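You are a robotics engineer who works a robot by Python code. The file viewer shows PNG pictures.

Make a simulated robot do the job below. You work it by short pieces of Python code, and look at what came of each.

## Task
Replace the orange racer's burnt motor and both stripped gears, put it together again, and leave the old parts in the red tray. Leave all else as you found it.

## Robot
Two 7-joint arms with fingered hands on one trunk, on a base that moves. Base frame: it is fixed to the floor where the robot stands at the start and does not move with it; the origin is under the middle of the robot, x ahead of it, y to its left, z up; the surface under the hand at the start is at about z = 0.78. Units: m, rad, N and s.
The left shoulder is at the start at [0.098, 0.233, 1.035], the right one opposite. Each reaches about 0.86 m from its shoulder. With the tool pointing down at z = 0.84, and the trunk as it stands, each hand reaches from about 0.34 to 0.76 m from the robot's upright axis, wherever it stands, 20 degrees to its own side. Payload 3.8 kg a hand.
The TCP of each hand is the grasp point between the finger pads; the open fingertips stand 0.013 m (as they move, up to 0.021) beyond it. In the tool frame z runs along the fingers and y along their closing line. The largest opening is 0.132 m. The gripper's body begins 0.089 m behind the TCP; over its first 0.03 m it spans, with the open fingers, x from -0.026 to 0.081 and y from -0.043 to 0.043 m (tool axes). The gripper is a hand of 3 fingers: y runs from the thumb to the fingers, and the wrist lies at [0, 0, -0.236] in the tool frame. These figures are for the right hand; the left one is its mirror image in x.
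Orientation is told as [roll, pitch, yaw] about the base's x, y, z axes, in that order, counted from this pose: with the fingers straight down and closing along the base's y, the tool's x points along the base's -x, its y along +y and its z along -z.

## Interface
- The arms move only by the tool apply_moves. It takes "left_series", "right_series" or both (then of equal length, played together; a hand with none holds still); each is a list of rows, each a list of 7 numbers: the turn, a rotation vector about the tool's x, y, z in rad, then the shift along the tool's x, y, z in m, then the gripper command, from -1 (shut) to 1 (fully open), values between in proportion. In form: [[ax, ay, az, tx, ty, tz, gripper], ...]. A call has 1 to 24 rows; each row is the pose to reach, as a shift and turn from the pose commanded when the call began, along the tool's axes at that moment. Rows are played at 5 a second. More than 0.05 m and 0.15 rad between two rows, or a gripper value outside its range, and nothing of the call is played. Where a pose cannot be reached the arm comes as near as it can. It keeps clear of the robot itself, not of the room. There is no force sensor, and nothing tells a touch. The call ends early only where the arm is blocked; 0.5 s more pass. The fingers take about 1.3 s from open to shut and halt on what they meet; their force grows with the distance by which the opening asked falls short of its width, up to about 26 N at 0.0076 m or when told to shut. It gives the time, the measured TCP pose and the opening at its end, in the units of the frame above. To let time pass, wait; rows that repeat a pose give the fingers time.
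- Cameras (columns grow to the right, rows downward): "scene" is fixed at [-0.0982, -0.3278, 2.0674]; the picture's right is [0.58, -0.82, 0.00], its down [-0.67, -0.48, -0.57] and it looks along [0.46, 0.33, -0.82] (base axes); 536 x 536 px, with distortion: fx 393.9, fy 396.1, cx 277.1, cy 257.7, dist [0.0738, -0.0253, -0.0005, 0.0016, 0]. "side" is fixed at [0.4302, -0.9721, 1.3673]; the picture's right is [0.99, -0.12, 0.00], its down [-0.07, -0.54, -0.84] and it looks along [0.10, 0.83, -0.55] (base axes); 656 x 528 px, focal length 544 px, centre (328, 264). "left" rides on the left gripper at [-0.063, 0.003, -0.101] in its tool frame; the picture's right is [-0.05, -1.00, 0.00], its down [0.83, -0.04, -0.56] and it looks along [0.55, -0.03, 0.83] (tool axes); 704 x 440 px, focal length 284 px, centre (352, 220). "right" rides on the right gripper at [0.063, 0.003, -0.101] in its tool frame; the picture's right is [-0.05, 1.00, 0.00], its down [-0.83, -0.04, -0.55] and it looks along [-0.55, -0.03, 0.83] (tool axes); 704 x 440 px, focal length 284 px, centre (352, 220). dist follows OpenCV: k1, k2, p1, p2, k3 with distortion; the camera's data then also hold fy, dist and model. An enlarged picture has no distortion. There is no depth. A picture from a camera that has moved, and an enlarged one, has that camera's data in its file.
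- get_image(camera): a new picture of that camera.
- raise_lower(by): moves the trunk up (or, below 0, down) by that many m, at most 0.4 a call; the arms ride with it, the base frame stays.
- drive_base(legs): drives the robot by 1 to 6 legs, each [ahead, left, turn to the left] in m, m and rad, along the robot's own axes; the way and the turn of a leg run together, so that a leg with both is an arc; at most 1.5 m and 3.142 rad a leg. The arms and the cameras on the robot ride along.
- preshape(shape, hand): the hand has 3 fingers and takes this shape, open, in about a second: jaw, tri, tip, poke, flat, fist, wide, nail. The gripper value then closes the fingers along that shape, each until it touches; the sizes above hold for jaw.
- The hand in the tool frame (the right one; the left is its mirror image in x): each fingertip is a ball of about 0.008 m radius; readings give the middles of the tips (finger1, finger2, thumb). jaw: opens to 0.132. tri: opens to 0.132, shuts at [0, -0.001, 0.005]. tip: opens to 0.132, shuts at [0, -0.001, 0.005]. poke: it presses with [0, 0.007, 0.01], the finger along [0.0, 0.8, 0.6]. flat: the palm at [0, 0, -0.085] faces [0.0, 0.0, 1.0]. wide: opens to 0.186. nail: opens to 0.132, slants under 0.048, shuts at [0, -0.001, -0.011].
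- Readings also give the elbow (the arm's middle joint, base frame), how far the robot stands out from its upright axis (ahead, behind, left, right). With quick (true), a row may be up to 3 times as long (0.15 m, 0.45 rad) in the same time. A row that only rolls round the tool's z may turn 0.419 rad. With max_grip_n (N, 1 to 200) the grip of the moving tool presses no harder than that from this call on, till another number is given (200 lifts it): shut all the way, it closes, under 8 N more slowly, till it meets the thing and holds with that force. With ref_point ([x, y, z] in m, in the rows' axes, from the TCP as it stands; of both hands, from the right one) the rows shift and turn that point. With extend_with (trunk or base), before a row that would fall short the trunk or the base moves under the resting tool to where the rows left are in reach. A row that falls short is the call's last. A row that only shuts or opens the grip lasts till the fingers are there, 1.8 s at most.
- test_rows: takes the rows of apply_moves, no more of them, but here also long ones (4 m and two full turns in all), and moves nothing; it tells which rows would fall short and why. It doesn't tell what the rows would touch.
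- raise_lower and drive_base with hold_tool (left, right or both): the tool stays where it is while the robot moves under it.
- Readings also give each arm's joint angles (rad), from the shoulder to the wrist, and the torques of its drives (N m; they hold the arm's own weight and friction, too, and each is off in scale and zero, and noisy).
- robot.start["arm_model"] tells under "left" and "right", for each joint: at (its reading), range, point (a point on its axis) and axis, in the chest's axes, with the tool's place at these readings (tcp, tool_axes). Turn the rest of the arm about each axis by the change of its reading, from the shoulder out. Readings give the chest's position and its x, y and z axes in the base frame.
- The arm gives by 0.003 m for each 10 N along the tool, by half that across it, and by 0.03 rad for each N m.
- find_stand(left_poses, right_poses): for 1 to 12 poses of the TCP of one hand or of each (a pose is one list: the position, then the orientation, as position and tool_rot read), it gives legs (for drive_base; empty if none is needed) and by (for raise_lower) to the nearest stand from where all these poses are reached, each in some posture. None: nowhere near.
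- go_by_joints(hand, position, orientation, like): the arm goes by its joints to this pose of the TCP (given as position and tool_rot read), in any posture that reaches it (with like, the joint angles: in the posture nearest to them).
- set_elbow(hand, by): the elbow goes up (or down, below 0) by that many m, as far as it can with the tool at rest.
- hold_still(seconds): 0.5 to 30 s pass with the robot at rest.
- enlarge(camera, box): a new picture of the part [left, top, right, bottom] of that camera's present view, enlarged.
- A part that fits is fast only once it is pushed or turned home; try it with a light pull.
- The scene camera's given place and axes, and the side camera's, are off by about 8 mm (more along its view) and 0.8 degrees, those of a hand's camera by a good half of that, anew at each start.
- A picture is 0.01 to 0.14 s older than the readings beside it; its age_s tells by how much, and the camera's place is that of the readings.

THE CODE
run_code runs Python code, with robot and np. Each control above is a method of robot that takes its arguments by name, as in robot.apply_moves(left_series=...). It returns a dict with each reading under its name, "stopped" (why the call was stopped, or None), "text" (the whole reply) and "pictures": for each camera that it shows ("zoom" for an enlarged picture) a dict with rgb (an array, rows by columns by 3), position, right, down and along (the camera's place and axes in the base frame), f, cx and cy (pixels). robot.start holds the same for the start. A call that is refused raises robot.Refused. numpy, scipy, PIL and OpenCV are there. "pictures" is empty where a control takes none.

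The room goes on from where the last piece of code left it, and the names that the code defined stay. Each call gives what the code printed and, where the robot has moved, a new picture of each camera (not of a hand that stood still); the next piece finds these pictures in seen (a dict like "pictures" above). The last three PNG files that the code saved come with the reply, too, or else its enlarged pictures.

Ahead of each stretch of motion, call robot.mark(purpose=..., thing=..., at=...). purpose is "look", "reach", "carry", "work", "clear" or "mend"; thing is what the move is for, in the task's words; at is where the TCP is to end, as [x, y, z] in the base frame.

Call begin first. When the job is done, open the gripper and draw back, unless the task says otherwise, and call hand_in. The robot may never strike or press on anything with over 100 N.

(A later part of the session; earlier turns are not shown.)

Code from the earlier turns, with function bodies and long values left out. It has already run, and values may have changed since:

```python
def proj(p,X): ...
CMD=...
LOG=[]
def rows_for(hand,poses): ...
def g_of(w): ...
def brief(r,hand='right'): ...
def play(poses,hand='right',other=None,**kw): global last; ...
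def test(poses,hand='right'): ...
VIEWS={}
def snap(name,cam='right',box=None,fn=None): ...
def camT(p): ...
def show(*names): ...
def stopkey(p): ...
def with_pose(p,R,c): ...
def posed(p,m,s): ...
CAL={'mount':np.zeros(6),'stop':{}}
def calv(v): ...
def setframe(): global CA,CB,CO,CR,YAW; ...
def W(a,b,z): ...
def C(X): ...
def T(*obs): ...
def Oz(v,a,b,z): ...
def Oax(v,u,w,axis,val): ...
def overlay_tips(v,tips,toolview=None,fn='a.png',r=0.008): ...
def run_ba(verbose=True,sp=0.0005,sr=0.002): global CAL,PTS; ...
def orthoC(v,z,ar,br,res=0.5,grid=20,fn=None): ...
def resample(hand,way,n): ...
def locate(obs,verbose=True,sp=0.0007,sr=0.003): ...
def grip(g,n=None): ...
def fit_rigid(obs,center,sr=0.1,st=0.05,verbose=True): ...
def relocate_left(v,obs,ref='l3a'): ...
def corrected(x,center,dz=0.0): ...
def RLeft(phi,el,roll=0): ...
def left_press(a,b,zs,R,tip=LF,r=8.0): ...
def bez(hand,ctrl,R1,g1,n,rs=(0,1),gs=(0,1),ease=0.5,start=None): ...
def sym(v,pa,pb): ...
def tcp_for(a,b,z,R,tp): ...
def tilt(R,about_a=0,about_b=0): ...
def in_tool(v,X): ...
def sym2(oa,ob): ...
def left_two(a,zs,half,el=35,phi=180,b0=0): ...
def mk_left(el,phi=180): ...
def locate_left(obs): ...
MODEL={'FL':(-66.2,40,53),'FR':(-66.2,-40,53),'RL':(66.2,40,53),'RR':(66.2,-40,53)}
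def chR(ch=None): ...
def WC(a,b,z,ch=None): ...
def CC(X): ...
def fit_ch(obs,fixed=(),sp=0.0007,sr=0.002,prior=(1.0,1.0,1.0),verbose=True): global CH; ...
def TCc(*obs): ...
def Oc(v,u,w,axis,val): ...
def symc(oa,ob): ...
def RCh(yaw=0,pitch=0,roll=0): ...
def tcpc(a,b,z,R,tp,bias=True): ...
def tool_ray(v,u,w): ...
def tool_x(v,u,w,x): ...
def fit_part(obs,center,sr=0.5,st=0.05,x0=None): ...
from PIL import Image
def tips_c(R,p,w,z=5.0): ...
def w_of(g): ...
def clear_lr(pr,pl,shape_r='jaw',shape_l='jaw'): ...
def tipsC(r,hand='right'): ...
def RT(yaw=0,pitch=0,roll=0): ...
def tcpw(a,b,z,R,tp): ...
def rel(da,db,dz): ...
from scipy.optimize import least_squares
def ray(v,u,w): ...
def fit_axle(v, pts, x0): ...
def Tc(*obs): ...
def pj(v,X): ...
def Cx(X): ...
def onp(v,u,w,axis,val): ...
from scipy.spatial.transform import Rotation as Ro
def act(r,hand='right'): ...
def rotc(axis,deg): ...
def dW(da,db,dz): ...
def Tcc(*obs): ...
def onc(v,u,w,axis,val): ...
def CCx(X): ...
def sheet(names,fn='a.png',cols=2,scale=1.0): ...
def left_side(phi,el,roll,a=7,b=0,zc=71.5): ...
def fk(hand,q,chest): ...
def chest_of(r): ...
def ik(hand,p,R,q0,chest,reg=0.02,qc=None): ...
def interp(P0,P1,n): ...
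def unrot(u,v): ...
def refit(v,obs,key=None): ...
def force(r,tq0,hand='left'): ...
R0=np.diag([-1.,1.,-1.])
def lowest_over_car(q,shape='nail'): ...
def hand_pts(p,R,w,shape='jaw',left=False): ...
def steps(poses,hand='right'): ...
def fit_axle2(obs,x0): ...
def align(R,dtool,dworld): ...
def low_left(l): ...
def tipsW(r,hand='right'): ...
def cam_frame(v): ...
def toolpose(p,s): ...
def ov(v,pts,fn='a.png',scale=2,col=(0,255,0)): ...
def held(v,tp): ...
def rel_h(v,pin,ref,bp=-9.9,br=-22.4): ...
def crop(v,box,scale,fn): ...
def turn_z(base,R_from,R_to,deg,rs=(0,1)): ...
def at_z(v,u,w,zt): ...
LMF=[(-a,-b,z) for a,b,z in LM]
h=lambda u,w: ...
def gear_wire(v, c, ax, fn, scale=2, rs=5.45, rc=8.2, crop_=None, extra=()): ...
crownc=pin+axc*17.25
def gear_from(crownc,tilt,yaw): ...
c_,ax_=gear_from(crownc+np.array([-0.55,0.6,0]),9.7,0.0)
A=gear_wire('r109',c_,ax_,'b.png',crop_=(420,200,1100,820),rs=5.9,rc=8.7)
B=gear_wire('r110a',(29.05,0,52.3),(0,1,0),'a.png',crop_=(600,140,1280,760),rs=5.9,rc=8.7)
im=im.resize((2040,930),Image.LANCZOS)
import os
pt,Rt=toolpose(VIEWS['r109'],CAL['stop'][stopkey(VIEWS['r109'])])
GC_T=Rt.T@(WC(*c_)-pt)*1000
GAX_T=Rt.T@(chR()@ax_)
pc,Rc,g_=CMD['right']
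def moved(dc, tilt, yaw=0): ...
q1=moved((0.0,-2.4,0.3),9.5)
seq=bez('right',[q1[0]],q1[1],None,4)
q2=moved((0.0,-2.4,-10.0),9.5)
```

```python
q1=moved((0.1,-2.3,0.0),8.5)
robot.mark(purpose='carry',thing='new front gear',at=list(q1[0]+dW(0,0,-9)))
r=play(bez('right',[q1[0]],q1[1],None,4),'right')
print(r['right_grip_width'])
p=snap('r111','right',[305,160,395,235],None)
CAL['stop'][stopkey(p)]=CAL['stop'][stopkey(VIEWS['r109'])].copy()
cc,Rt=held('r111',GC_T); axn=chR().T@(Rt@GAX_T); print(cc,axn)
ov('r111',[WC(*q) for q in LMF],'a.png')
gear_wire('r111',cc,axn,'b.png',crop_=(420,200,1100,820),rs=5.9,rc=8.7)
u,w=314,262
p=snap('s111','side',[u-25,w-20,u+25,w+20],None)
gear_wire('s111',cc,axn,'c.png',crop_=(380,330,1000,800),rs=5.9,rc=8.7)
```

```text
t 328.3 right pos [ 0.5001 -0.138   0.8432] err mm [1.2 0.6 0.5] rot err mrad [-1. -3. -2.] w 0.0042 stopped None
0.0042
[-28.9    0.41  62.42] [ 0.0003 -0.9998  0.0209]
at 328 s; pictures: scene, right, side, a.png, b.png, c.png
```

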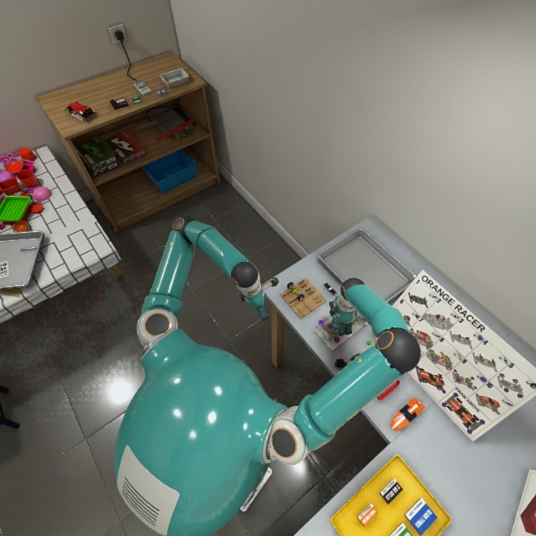

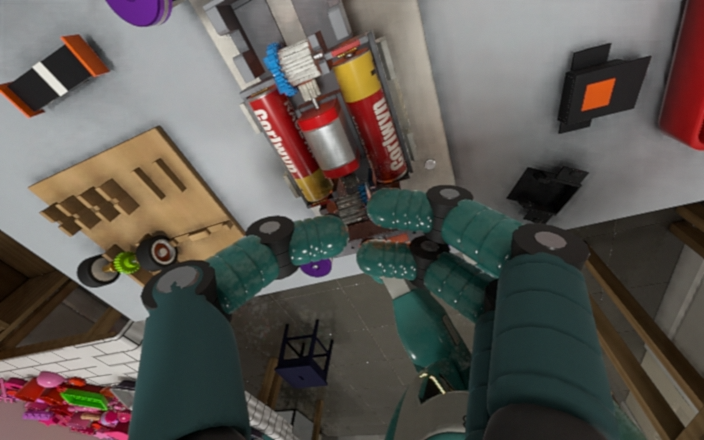

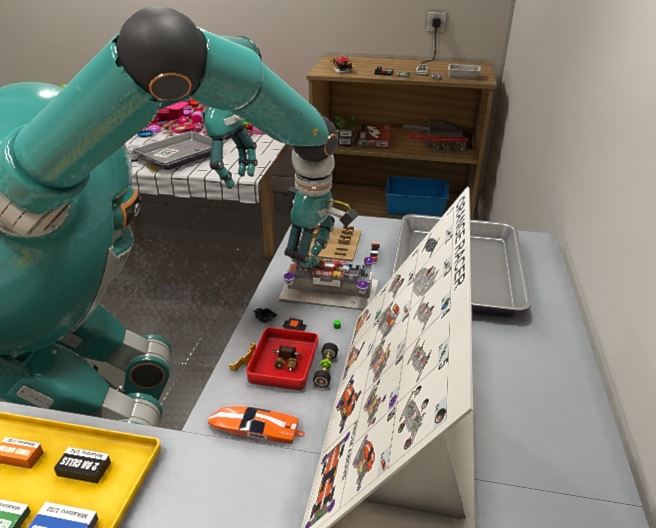

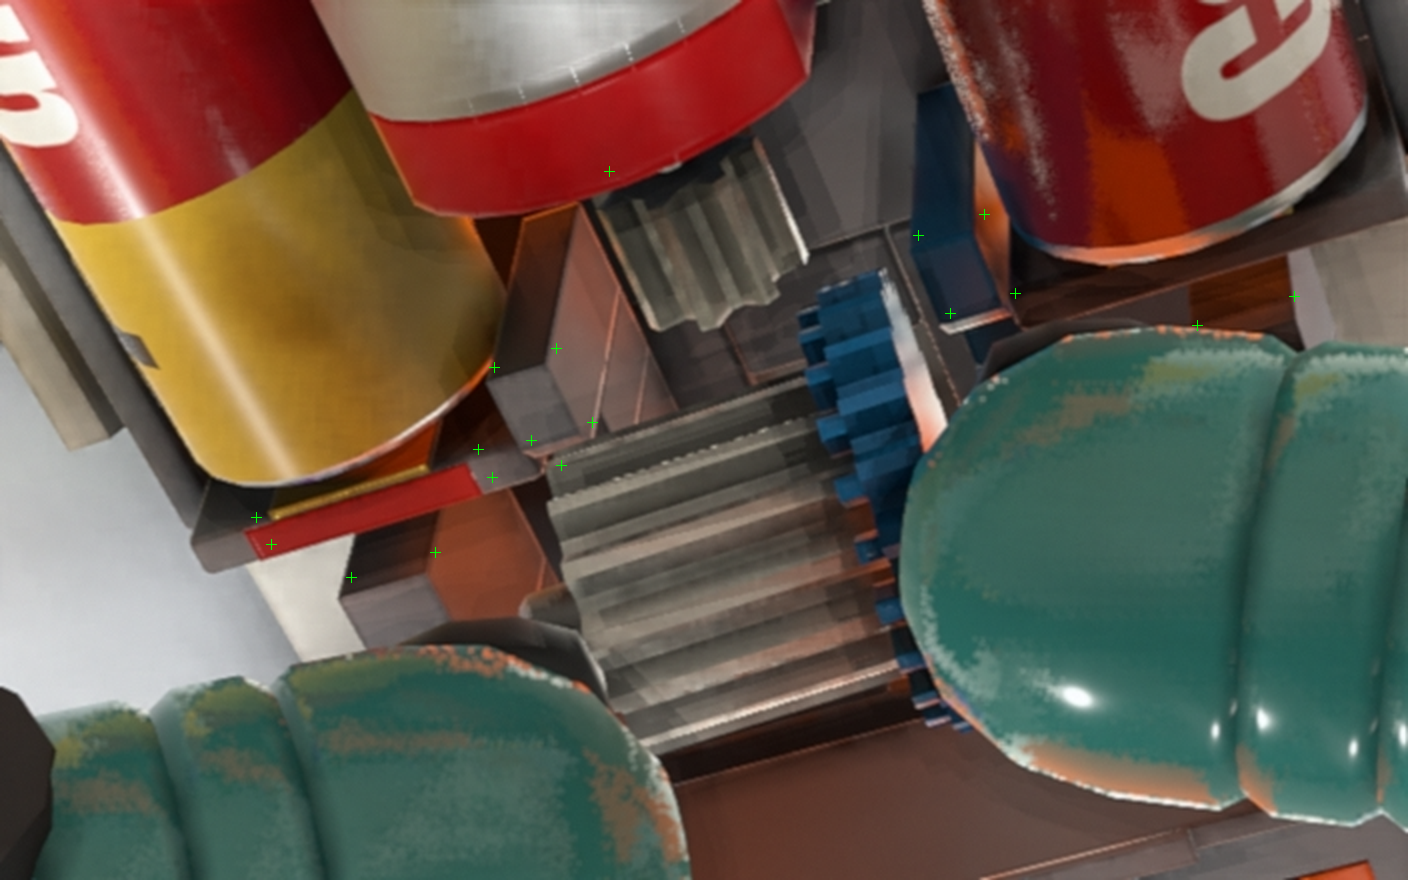

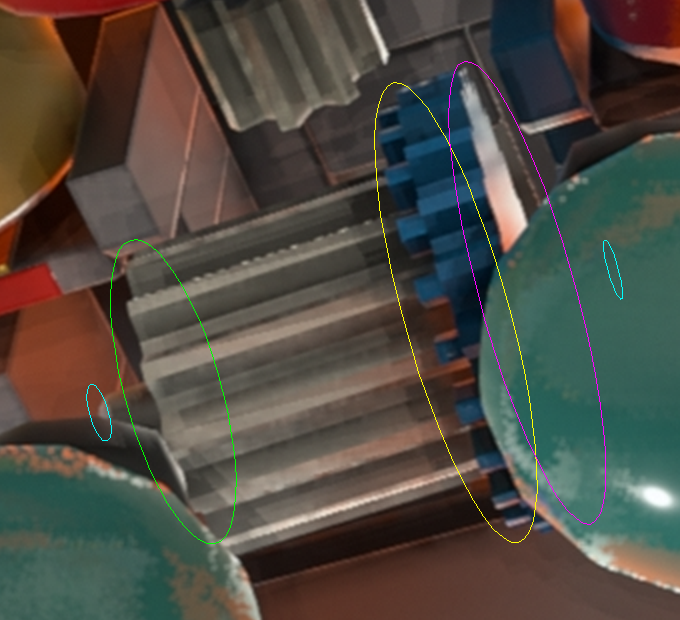

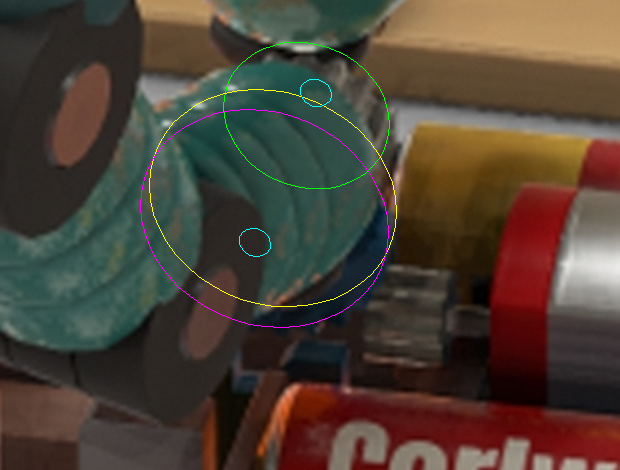

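```python
obs=[('r111',m,*h(u,w)) for m,u,w in [((-26.9,22.4,53),246,533),((-28.3,22.4,53),261,560),((-28.3,12.6,53),483,492),((-26.9,12.6,53),468,465),((-23.1,10,53.9),488,380),((-23.1,7.4,53.9),548,363),((-26.7,10,53.9),525,455),((-26.7,7.4,53.9),585,437),((-23.1,-7.4,53.9),911,253),((-23.1,-10,53.9),975,235),((-26.7,-7.4,53.9),943,330),((-26.7,-10,53.9),1005,312),((-30.6,19.8,53.5),341,597),((-30.6,16,53.5),426,571)]]
def fit_stop(v,obs,s0,sp=0.001,sr=0.003,verbose=True):
    p_=VIEWS[v]
    def f(x):
        return np.concatenate([(proj(posed(VIEWS[vv],CAL['mount'],x),WC(*(MODEL[m] if isinstance(m,str) else m)))-[a,b])/1.2 for vv,m,a,b in obs]+[(x-s0)/np.r_[[sr]*3,[sp]*3]])
    sol=least_squares(f,s0.copy(),x_scale=0.001); CAL['stop'][stopkey(p_)]=sol.x
    if verbose: print('d rot',np.round((sol.x-s0)[:3]@CR*1000,1),'d shift',np.round((sol.x-s0)[3:]@CR*1000,2),'res',np.round(sol.fun[:-6]*1.2,0))
    return sol.x
fit_stop('r111',obs,CAL['stop'][stopkey(VIEWS['r109'])],sp=0.0007,sr=0.002)
cc,Rt=held('r111',GC_T); axn=chR().T@(Rt@GAX_T); crown2=cc+axn*7.05; print(cc,axn,crown2)
c2,ax2=gear_from(crown2+np.array([0,-0.3,0]),-7.0,0.0)
gear_wire('r111',c2,ax2,'b.png',crop_=(420,200,1100,820),rs=5.9,rc=8.7).resize((1360,1240),Image.LANCZOS).save('b.png')
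```

```text
d rot [ 0.2 -0.3  1.5] d shift [ 0.27 -0.44 -0.55] res [ 1.  0.  1. -0. -1.  1. -0.  1. -1.  2. -0.  1. -1.  1. -1.  1. -0. -0.  1. -2. -1.  0.  1. -1.  1. -2.  0. -1.]
[-28.63  -0.03  61.86] [ 0.0018 -0.9998  0.0208] [-28.6175  -7.0785  62.0066]
at 328 s; pictures: b.png
```

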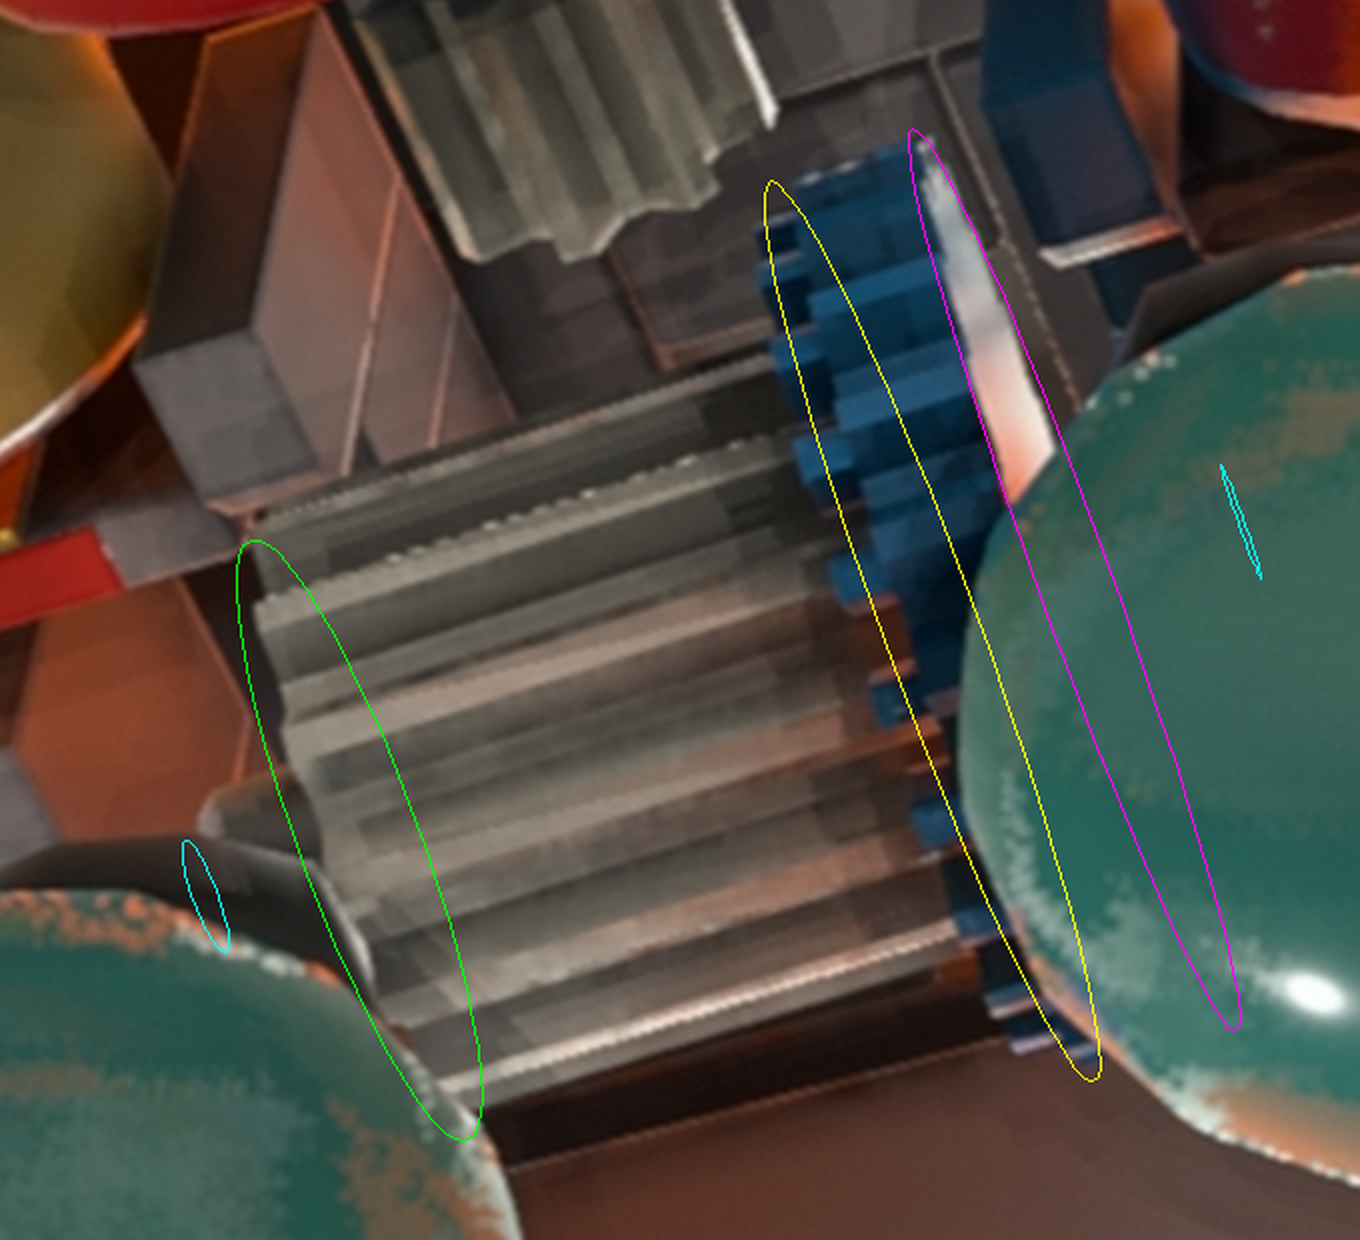

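```python
gear_wire('s111',c2,ax2,'c.png',crop_=(560,420,860,760),rs=5.9,rc=8.7).resize((1050,1190),Image.LANCZOS).save('c.png')
p=snap('r111z','right',[325,178,385,228],None)
gear_wire('r111z',c2,ax2,'b.png',rs=5.9,rc=8.7)
print(VIEWS['r111z']['age_s'] if 'age_s' in VIEWS['r111z'] else None, VIEWS['r111'].get('age_s'))
```

```text
0.049 0.049
at 328 s; pictures: c.png, b.png
```

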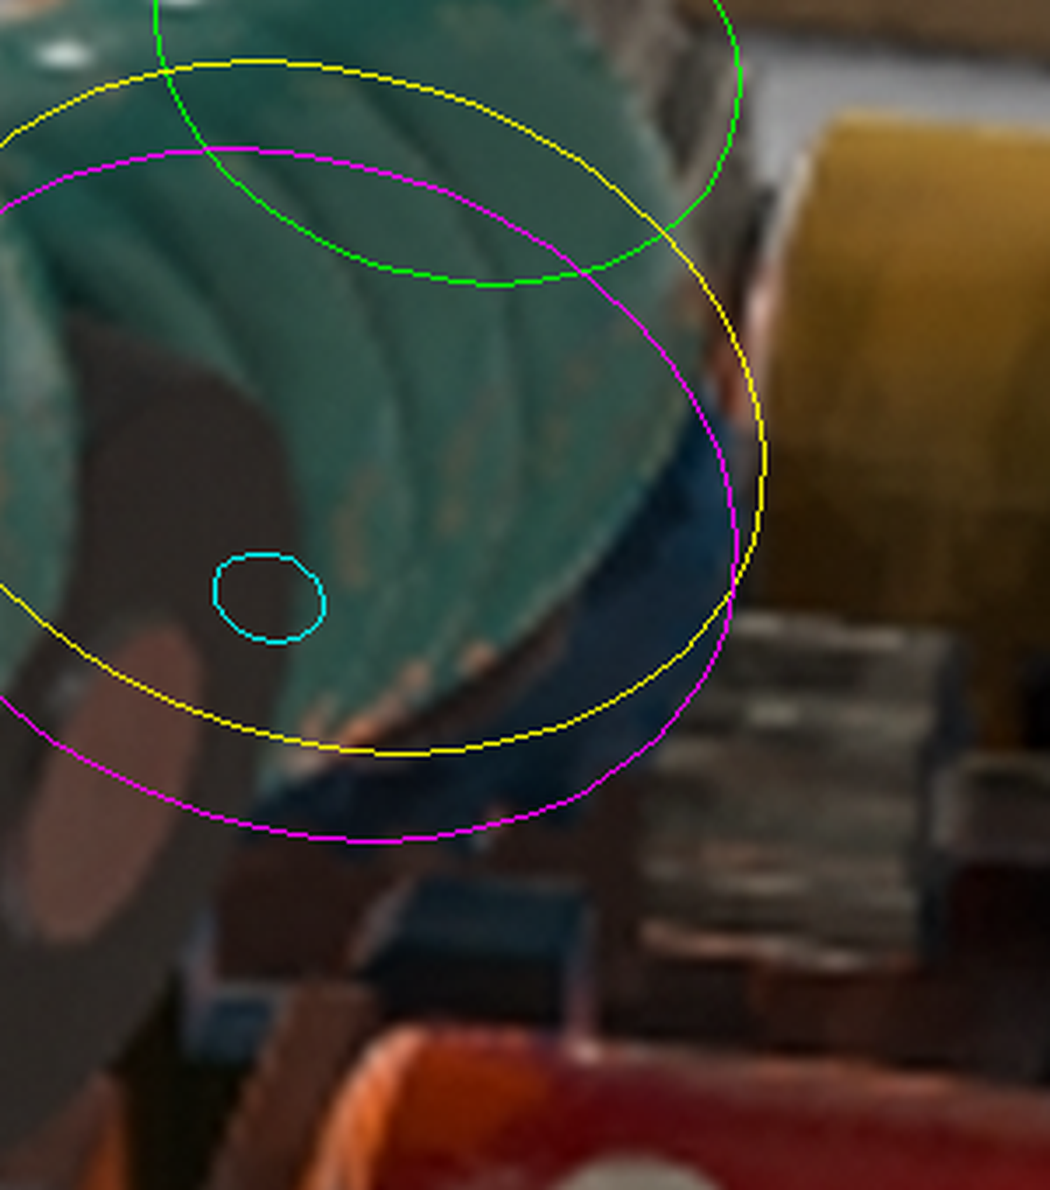

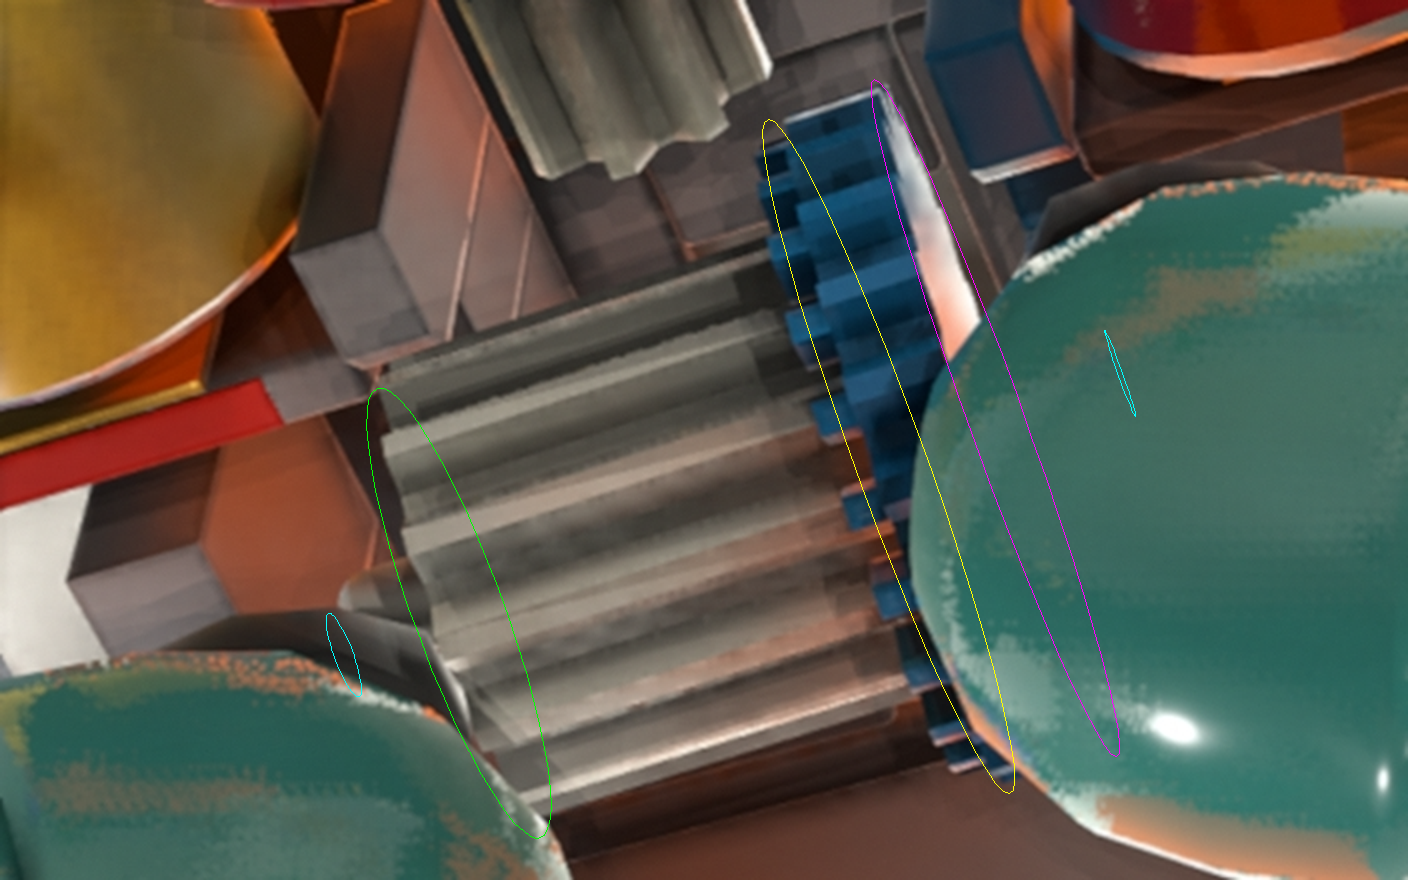

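```python
pc,Rc,g_=CMD['right']; piv=WC(*(crown2+np.array([0,-0.3,0])))
def moved2(dc,tilt,yaw=0):
    Q=chR()@Ro.from_euler('z',yaw,degrees=True).as_matrix()@Ro.from_euler('x',tilt,degrees=True).as_matrix()@chR().T
    return (piv+Q@(pc-piv)+chR()@np.array(dc)/1000, Q@Rc, g_)
seq=[moved2((-0.1,0.15,-1.0),-2.2,1),moved2((-0.2,0.3,-2.2),-4.4,2),moved2((-0.3,0.35,-3.6),-6.2,2),moved2((-0.3,0.35,-5.6),-6.6,2),moved2((-0.3,0.35,-8.0),-6.6,2)]
print(test(seq,'right'))
robot.mark(purpose='carry',thing='new front gear',at=list(seq[-1][0]))
r=play(seq,'right')
p=snap('r112','right',[305,160,395,235],None)
CAL['stop'][stopkey(p)]=CAL['stop'][stopkey(VIEWS['r111'])].copy()
ov('r112',[WC(*q) for q in LMF],'a.png')
gear_wire('r112',(-28.9,0,54),(0,-1,0),'b.png',crop_=(420,200,1100,820),rs=5.9,rc=8.7)
u,w=314,262
p=snap('s112','side',[u-25,w-20,u+25,w+20],'c.png')
```

```text
every row is in reach
right fingertips at the last pose, as now bent (base frame): [[0.501, -0.156, 0.844], [0.484, -0.138, 0.847], [0.505, -0.128, 0.845]]
None
t 329.7 right pos [ 0.4972 -0.1371  0.8345] err mm [-1.2  1.2  0.8] rot err mrad [ 0. -3.  1.] w 0.0042 stopped None
at 330 s; pictures: scene, right, side, a.png, b.png, c.png
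```

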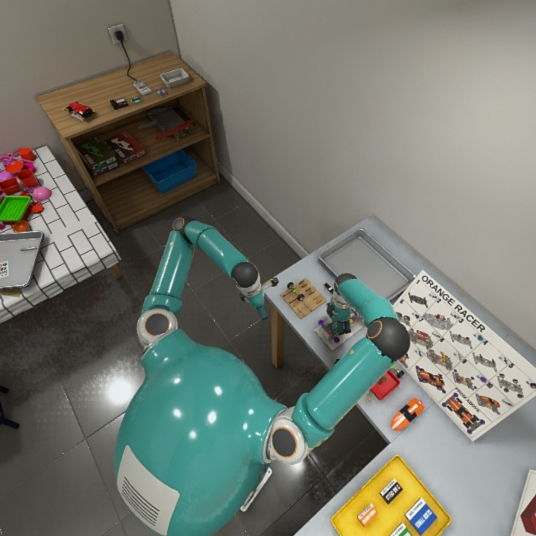

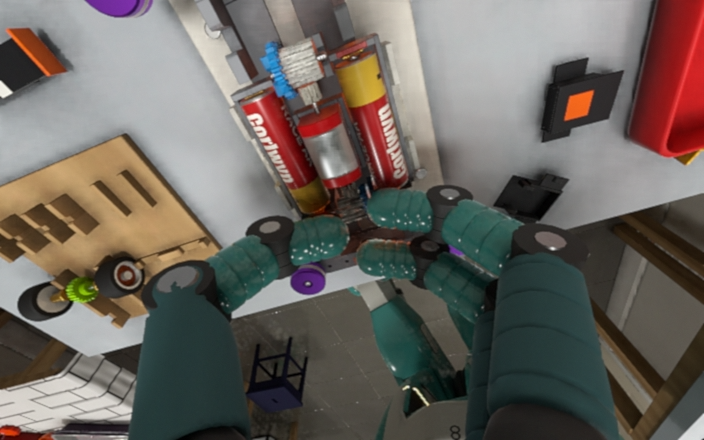

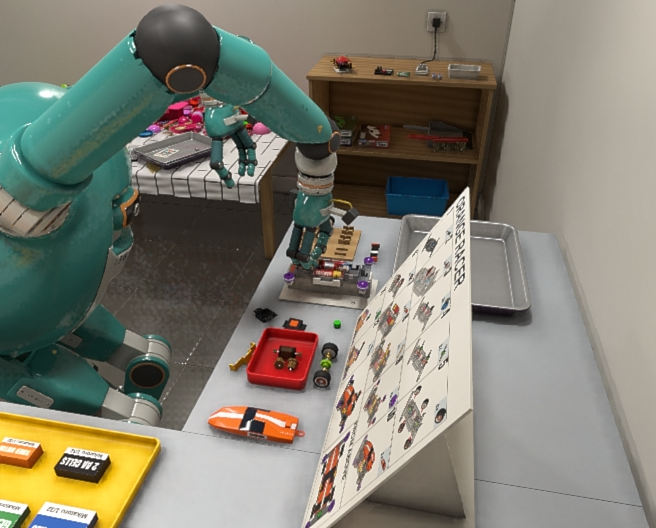

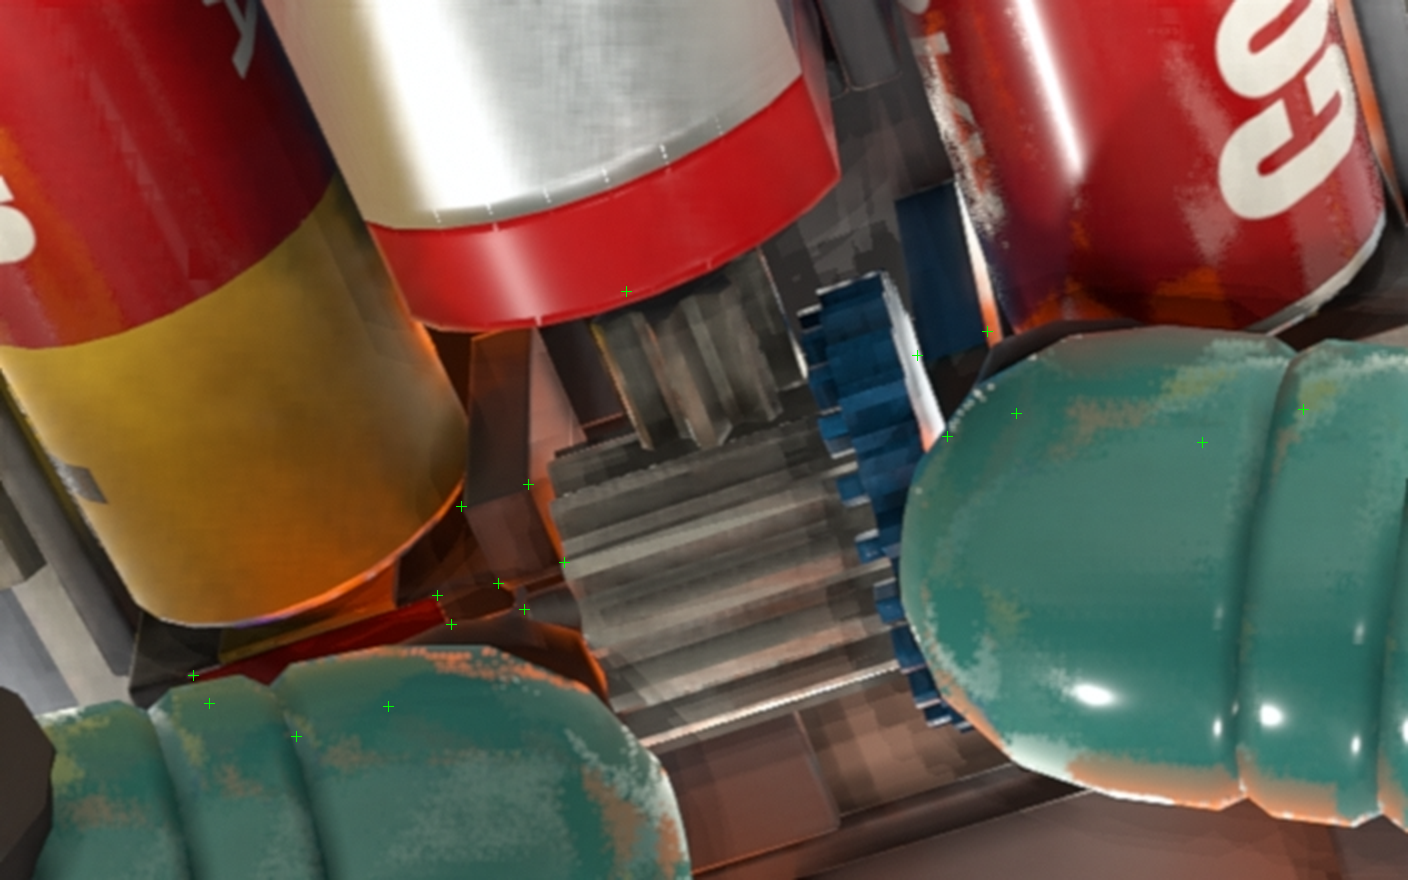

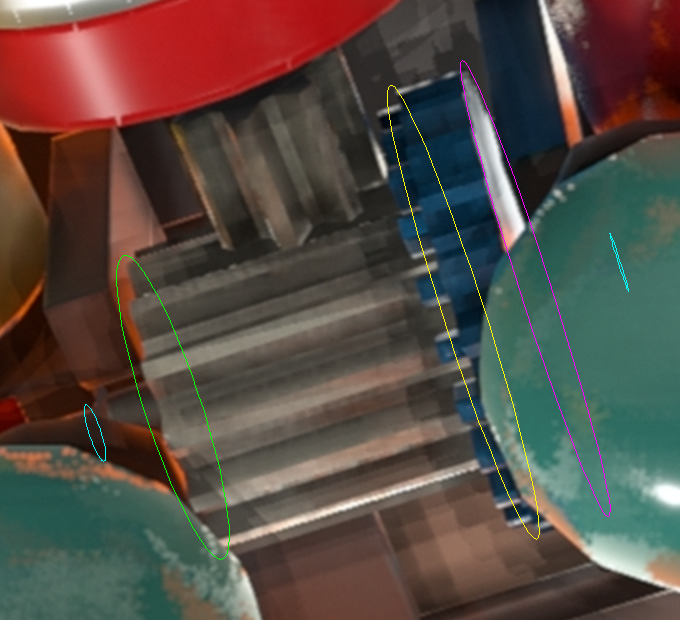

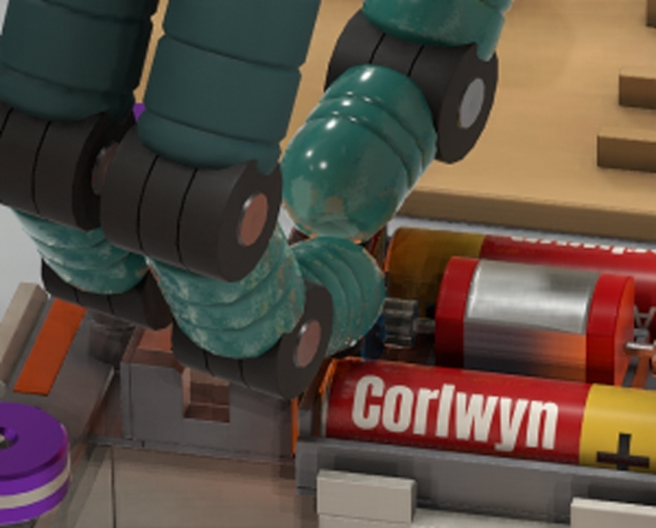

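```python
def eul(R):
    M=chR().T@R@R0.T; e=Ro.from_matrix(M).as_euler('zyx',degrees=True); return np.round(e,1)
for l in LOG[-13:]:
    print(l[0], np.round(CC(l[1][0]),1), eul(l[1][1]), round(w_of(l[1][2])*1000,1), l[2].get('right_grip_width'), [list(np.round(CC(l[1][0]+l[1][1]@np.array(t)),1)) for t in l[2]['right_fingertips']])
print(np.round(held('r112',(0,0,0))[0],2))
for k in ['r102','r103','r104']:
    print(k, np.round(CC(VIEWS[k]['cmd'][0]),1), held(k,(0,0,0))[0])
Image.fromarray(VIEWS['r103']['rgb']).save('a.png'); Image.fromarray(VIEWS['r102']['rgb']).save('b.png'); Image.fromarray(VIEWS['s104']['rgb']).save('c.png')
```

```text
right [36.6 -3.5 56. ] [-18.4  -3.    3.5] 3000.0 0.0068 [[np.float64(28.1), np.float64(12.1), np.float64(68.0)], [np.float64(50.6), np.float64(1.2), np.float64(68.7)], [np.float64(32.5), np.float64(-16.2), np.float64(66.9)]]
right [35.7 -3.3 48.5] [-18.4  -3.    3.5] 3000.0 0.0067 [[np.float64(27.2), np.float64(12.3), np.float64(60.5)], [np.float64(49.7), np.float64(1.4), np.float64(61.2)], [np.float64(31.6), np.float64(-16.0), np.float64(59.4)]]
right [35.7 -3.3 54.5] [-18.4  -3.    3.5] 3000.0 0.0058 [[np.float64(27.8), np.float64(11.6), np.float64(66.0)], [np.float64(48.9), np.float64(0.2), np.float64(67.8)], [np.float64(30.6), np.float64(-15.1), np.float64(65.0)]]
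right [35.7 -3.3 52. ] [-18.4  -3.    3.5] 13500.0 0.0115 [[np.float64(28.4), np.float64(14.4), np.float64(62.5)], [np.float64(50.4), np.float64(4.3), np.float64(65.9)], [np.float64(29.0), np.float64(-19.4), np.float64(61.8)]]
right [33.9  7.2 60.5] [-18.4  -3.    3.5] 13500.0 0.0128 [[np.float64(26.6), np.float64(24.9), np.float64(71.0)], [np.float64(48.9), np.float64(16.2), np.float64(73.2)], [np.float64(27.2), np.float64(-8.8), np.float64(70.3)]]
right [33.9  8.2 49.5] [-18.4  -3.    3.5] 13500.0 0.0136 [[np.float64(26.6), np.float64(25.9), np.float64(60.0)], [np.float64(48.9), np.float64(17.2), np.float64(62.2)], [np.float64(28.6), np.float64(-6.5), np.float64(61.3)]]
right [33.9 13.2 75.5] [-18.4  -3.    3.5] 13500.0 0.0127 [[np.float64(26.7), np.float64(30.9), np.float64(86.0)], [np.float64(48.9), np.float64(22.2), np.float64(88.2)], [np.float64(28.7), np.float64(-2.8), np.float64(85.1)]]
right [ -5.9 214.5  32. ] [161.8   3.   -3.5] 13500.0 0.0127 [[np.float64(1.4), np.float64(196.8), np.float64(42.6)], [np.float64(-20.8), np.float64(205.5), np.float64(44.8)], [np.float64(-0.7), np.float64(230.5), np.float64(41.6)]]
right [ -7.2 214.2  16.3] [161.8   3.   -3.5] 3000.0 0.0065 [[np.float64(0.3), np.float64(199.0), np.float64(27.4)], [np.float64(-20.9), np.float64(210.2), np.float64(29.4)], [np.float64(-2.6), np.float64(226.4), np.float64(26.4)]]
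right [ -7.2 214.2  33.3] [161.8   3.   -3.5] 3000.0 0.0057 [[np.float64(0.8), np.float64(199.6), np.float64(43.7)], [np.float64(-20.3), np.float64(211.0), np.float64(45.4)], [np.float64(-2.6), np.float64(226.4), np.float64(43.4)]]
right [-34.4   3.4  62.5] [161.    3.1  -3.4] 3000.0 0.0046 [[np.float64(-25.9), np.float64(-10.3), np.float64(74.1)], [np.float64(-47.5), np.float64(0.4), np.float64(74.7)], [np.float64(-30.1), np.float64(16.0), np.float64(73.2)]]
right [-34.3   1.1  62.7] [161.    3.1   5.1] 3000.0 0.0042 [[np.float64(-26.5), np.float64(-15.7), np.float64(69.8)], [np.float64(-47.4), np.float64(-3.6), np.float64(74.2)], [np.float64(-30.0), np.float64(12.0), np.float64(75.1)]]
right [-34.8   1.3  53.7] [163.    3.   -1.7] 3000.0 0.0042 [[np.float64(-26.6), np.float64(-14.3), np.float64(62.7)], [np.float64(-47.9), np.float64(-2.6), np.float64(65.7)], [np.float64(-31.1), np.float64(13.7), np.float64(64.8)]]
[-34.5    2.51  54.45]
r102 [33.9  7.2 60.5] [34.37  7.39 61.71]
r103 [33.9  8.2 49.5] [33.93  8.24 49.47]
r104 [33.9 13.2 75.5] [33.94 13.24 75.47]
at 330 s; pictures: a.png, b.png, c.png
```

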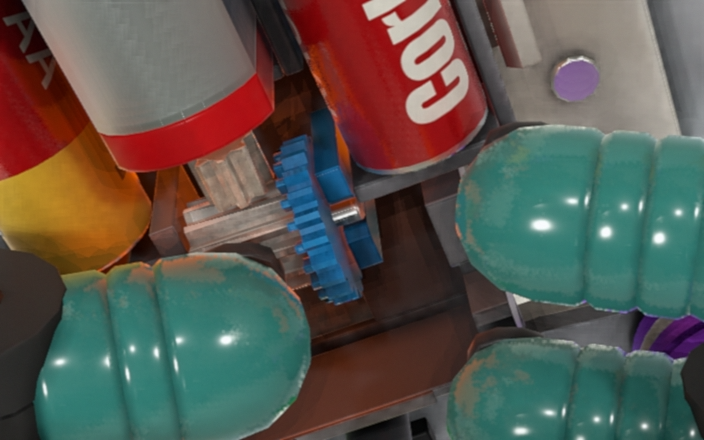

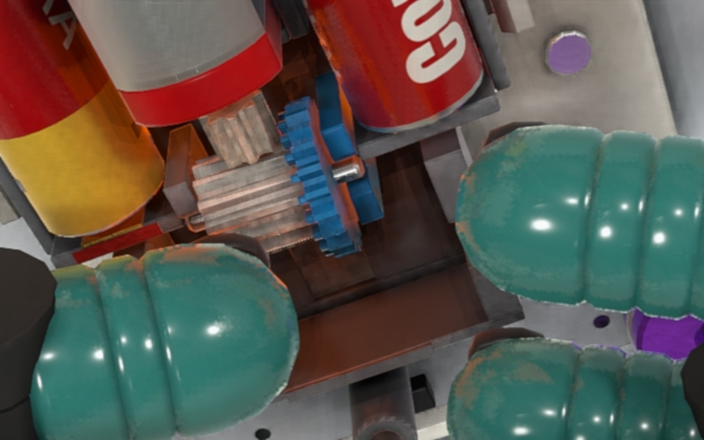

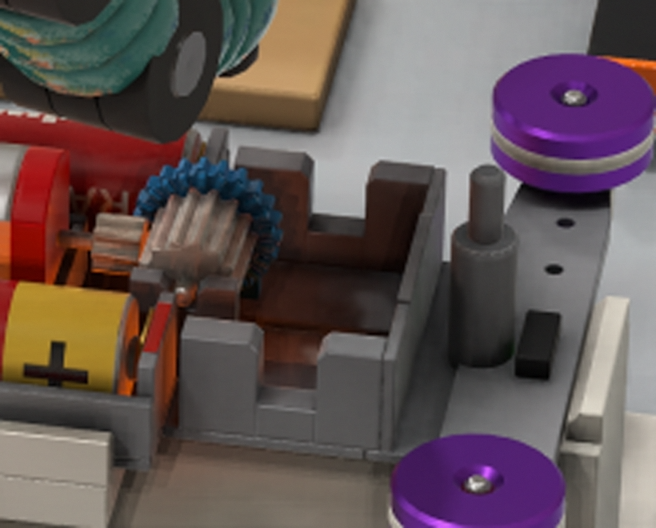

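```python
pc,Rc,g_=CMD['right']
RPF=rotc('z',0)@Rc
Qr=chR()@Ro.from_euler('x',-1.5,degrees=True).as_matrix()@chR().T
RPF=Qr@Rc
gO=g_of(0.0135)
robot.mark(purpose='carry',thing='new front gear',at=list(pc+dW(0,0,-0.8)))
r=play([(pc+dW(0,0,-0.8),Rc,g_),(pc+dW(0,0,-0.8),Rc,gO)],'right')
hov=WC(-34.7,-8.6,60.9)
robot.mark(purpose='reach',thing='top of the new front gear',at=list(hov))
pc=CMD['right'][0]
seq=bez('right',[pc+dW(0,0,11),hov+dW(0,2,3),hov],RPF,None,5)
r=play(seq,'right')
p=snap('r113','right',[275,150,435,250],None)
CAL['stop'][stopkey(p)]=CAL['stop'][stopkey(VIEWS['r111'])].copy()
ov('r113',[WC(*q) for q in LMF],'a.png')
u,w=314,262
p=snap('s113','side',[u-25,w-20,u+25,w+20],'c.png')
print(tipsC(r))
```

```text
t 330.8 right pos [ 0.499  -0.1384  0.8336] err mm [ 0.6 -0.1  0.7] rot err mrad [ 0. -3.  1.] w 0.0124 stopped None
t 332.3 right pos [ 0.4955 -0.1477  0.8403] err mm [-0.1  0.  -0.6] rot err mrad [ 1. -3.  3.] w 0.0131 stopped None
[array([-27.8, -25.8,  70.8]), array([-49.7, -18.5,  72.5]), array([-29.2,   7.5,  69.9])]
at 332 s; pictures: scene, right, side, a.png, c.png
```

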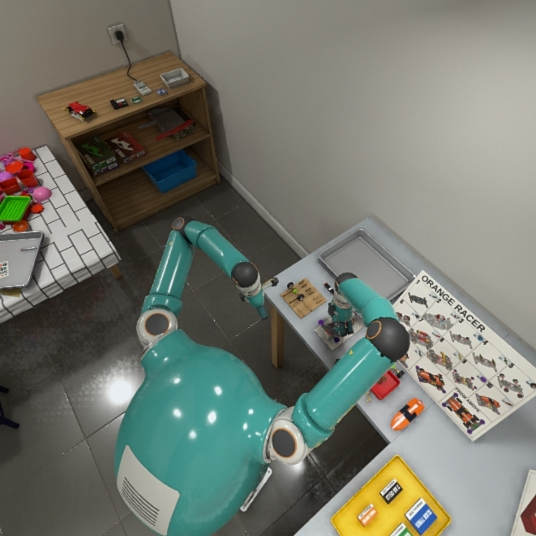

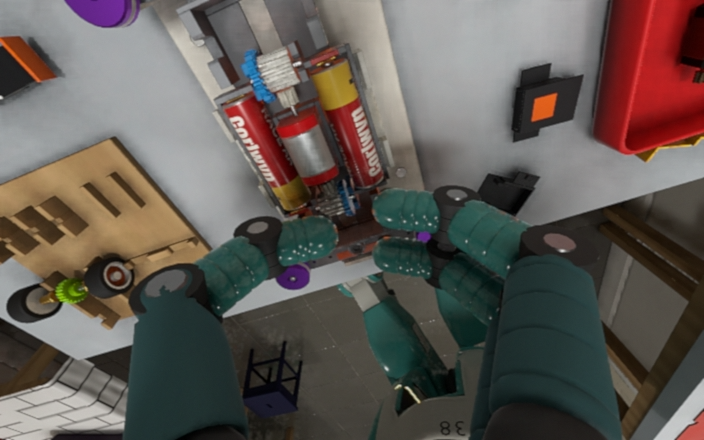

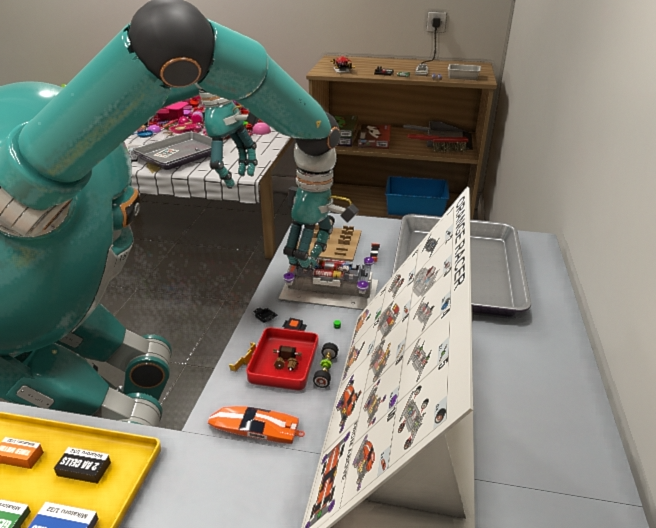

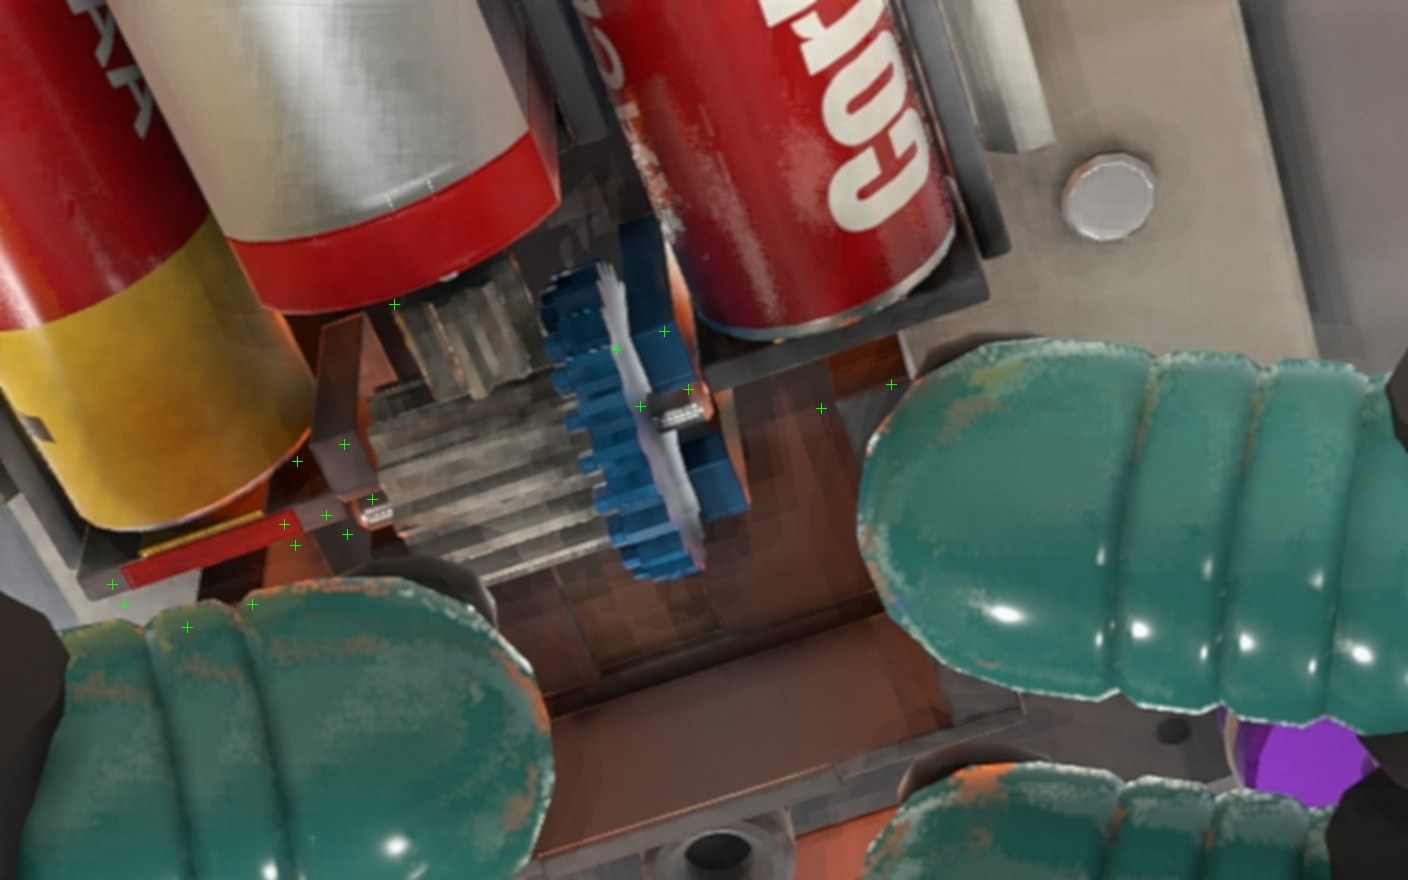

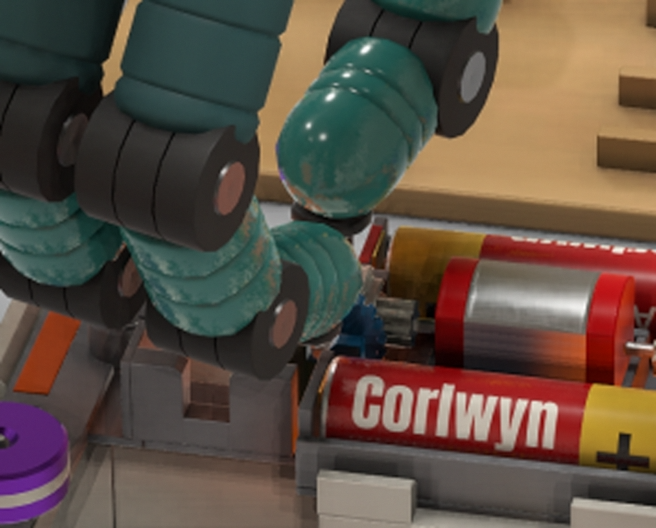

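```python
print(VIEWS['r102']['cx'],VIEWS['r102']['cy'],VIEWS['r113']['cx'],VIEWS['r113']['cy'])
tgt=WC(-34.2,-9.1,49.8)
robot.mark(purpose='work',thing='new front gear, pressed home',at=list(tgt))
r0_=last
r=play(bez('right',[tgt],None,None,5,ease=0.2),'right')
p=snap('r114','right',[275,150,435,250],'a.png')
print(tipsC(r), np.round(np.array(r['right_joint torques'])-np.array(r0_['right_joint torques']),2))
```

```text
360.8 264.0 338.8 308.0
t 333.5 right pos [ 0.4958 -0.1455  0.8339] err mm [-0.1  2.9  4.1] rot err mrad [ 2. -7.  6.] w 0.0139 stopped None
[array([-28.2, -23.6,  64.4]), array([-50.1, -16.4,  66. ]), array([-29.7,   9.1,  66.7])] [-2.28 -0.01 -1.99  1.97 -0.13 -0.42  0.05]
at 333 s; pictures: scene, right, side, a.png
```

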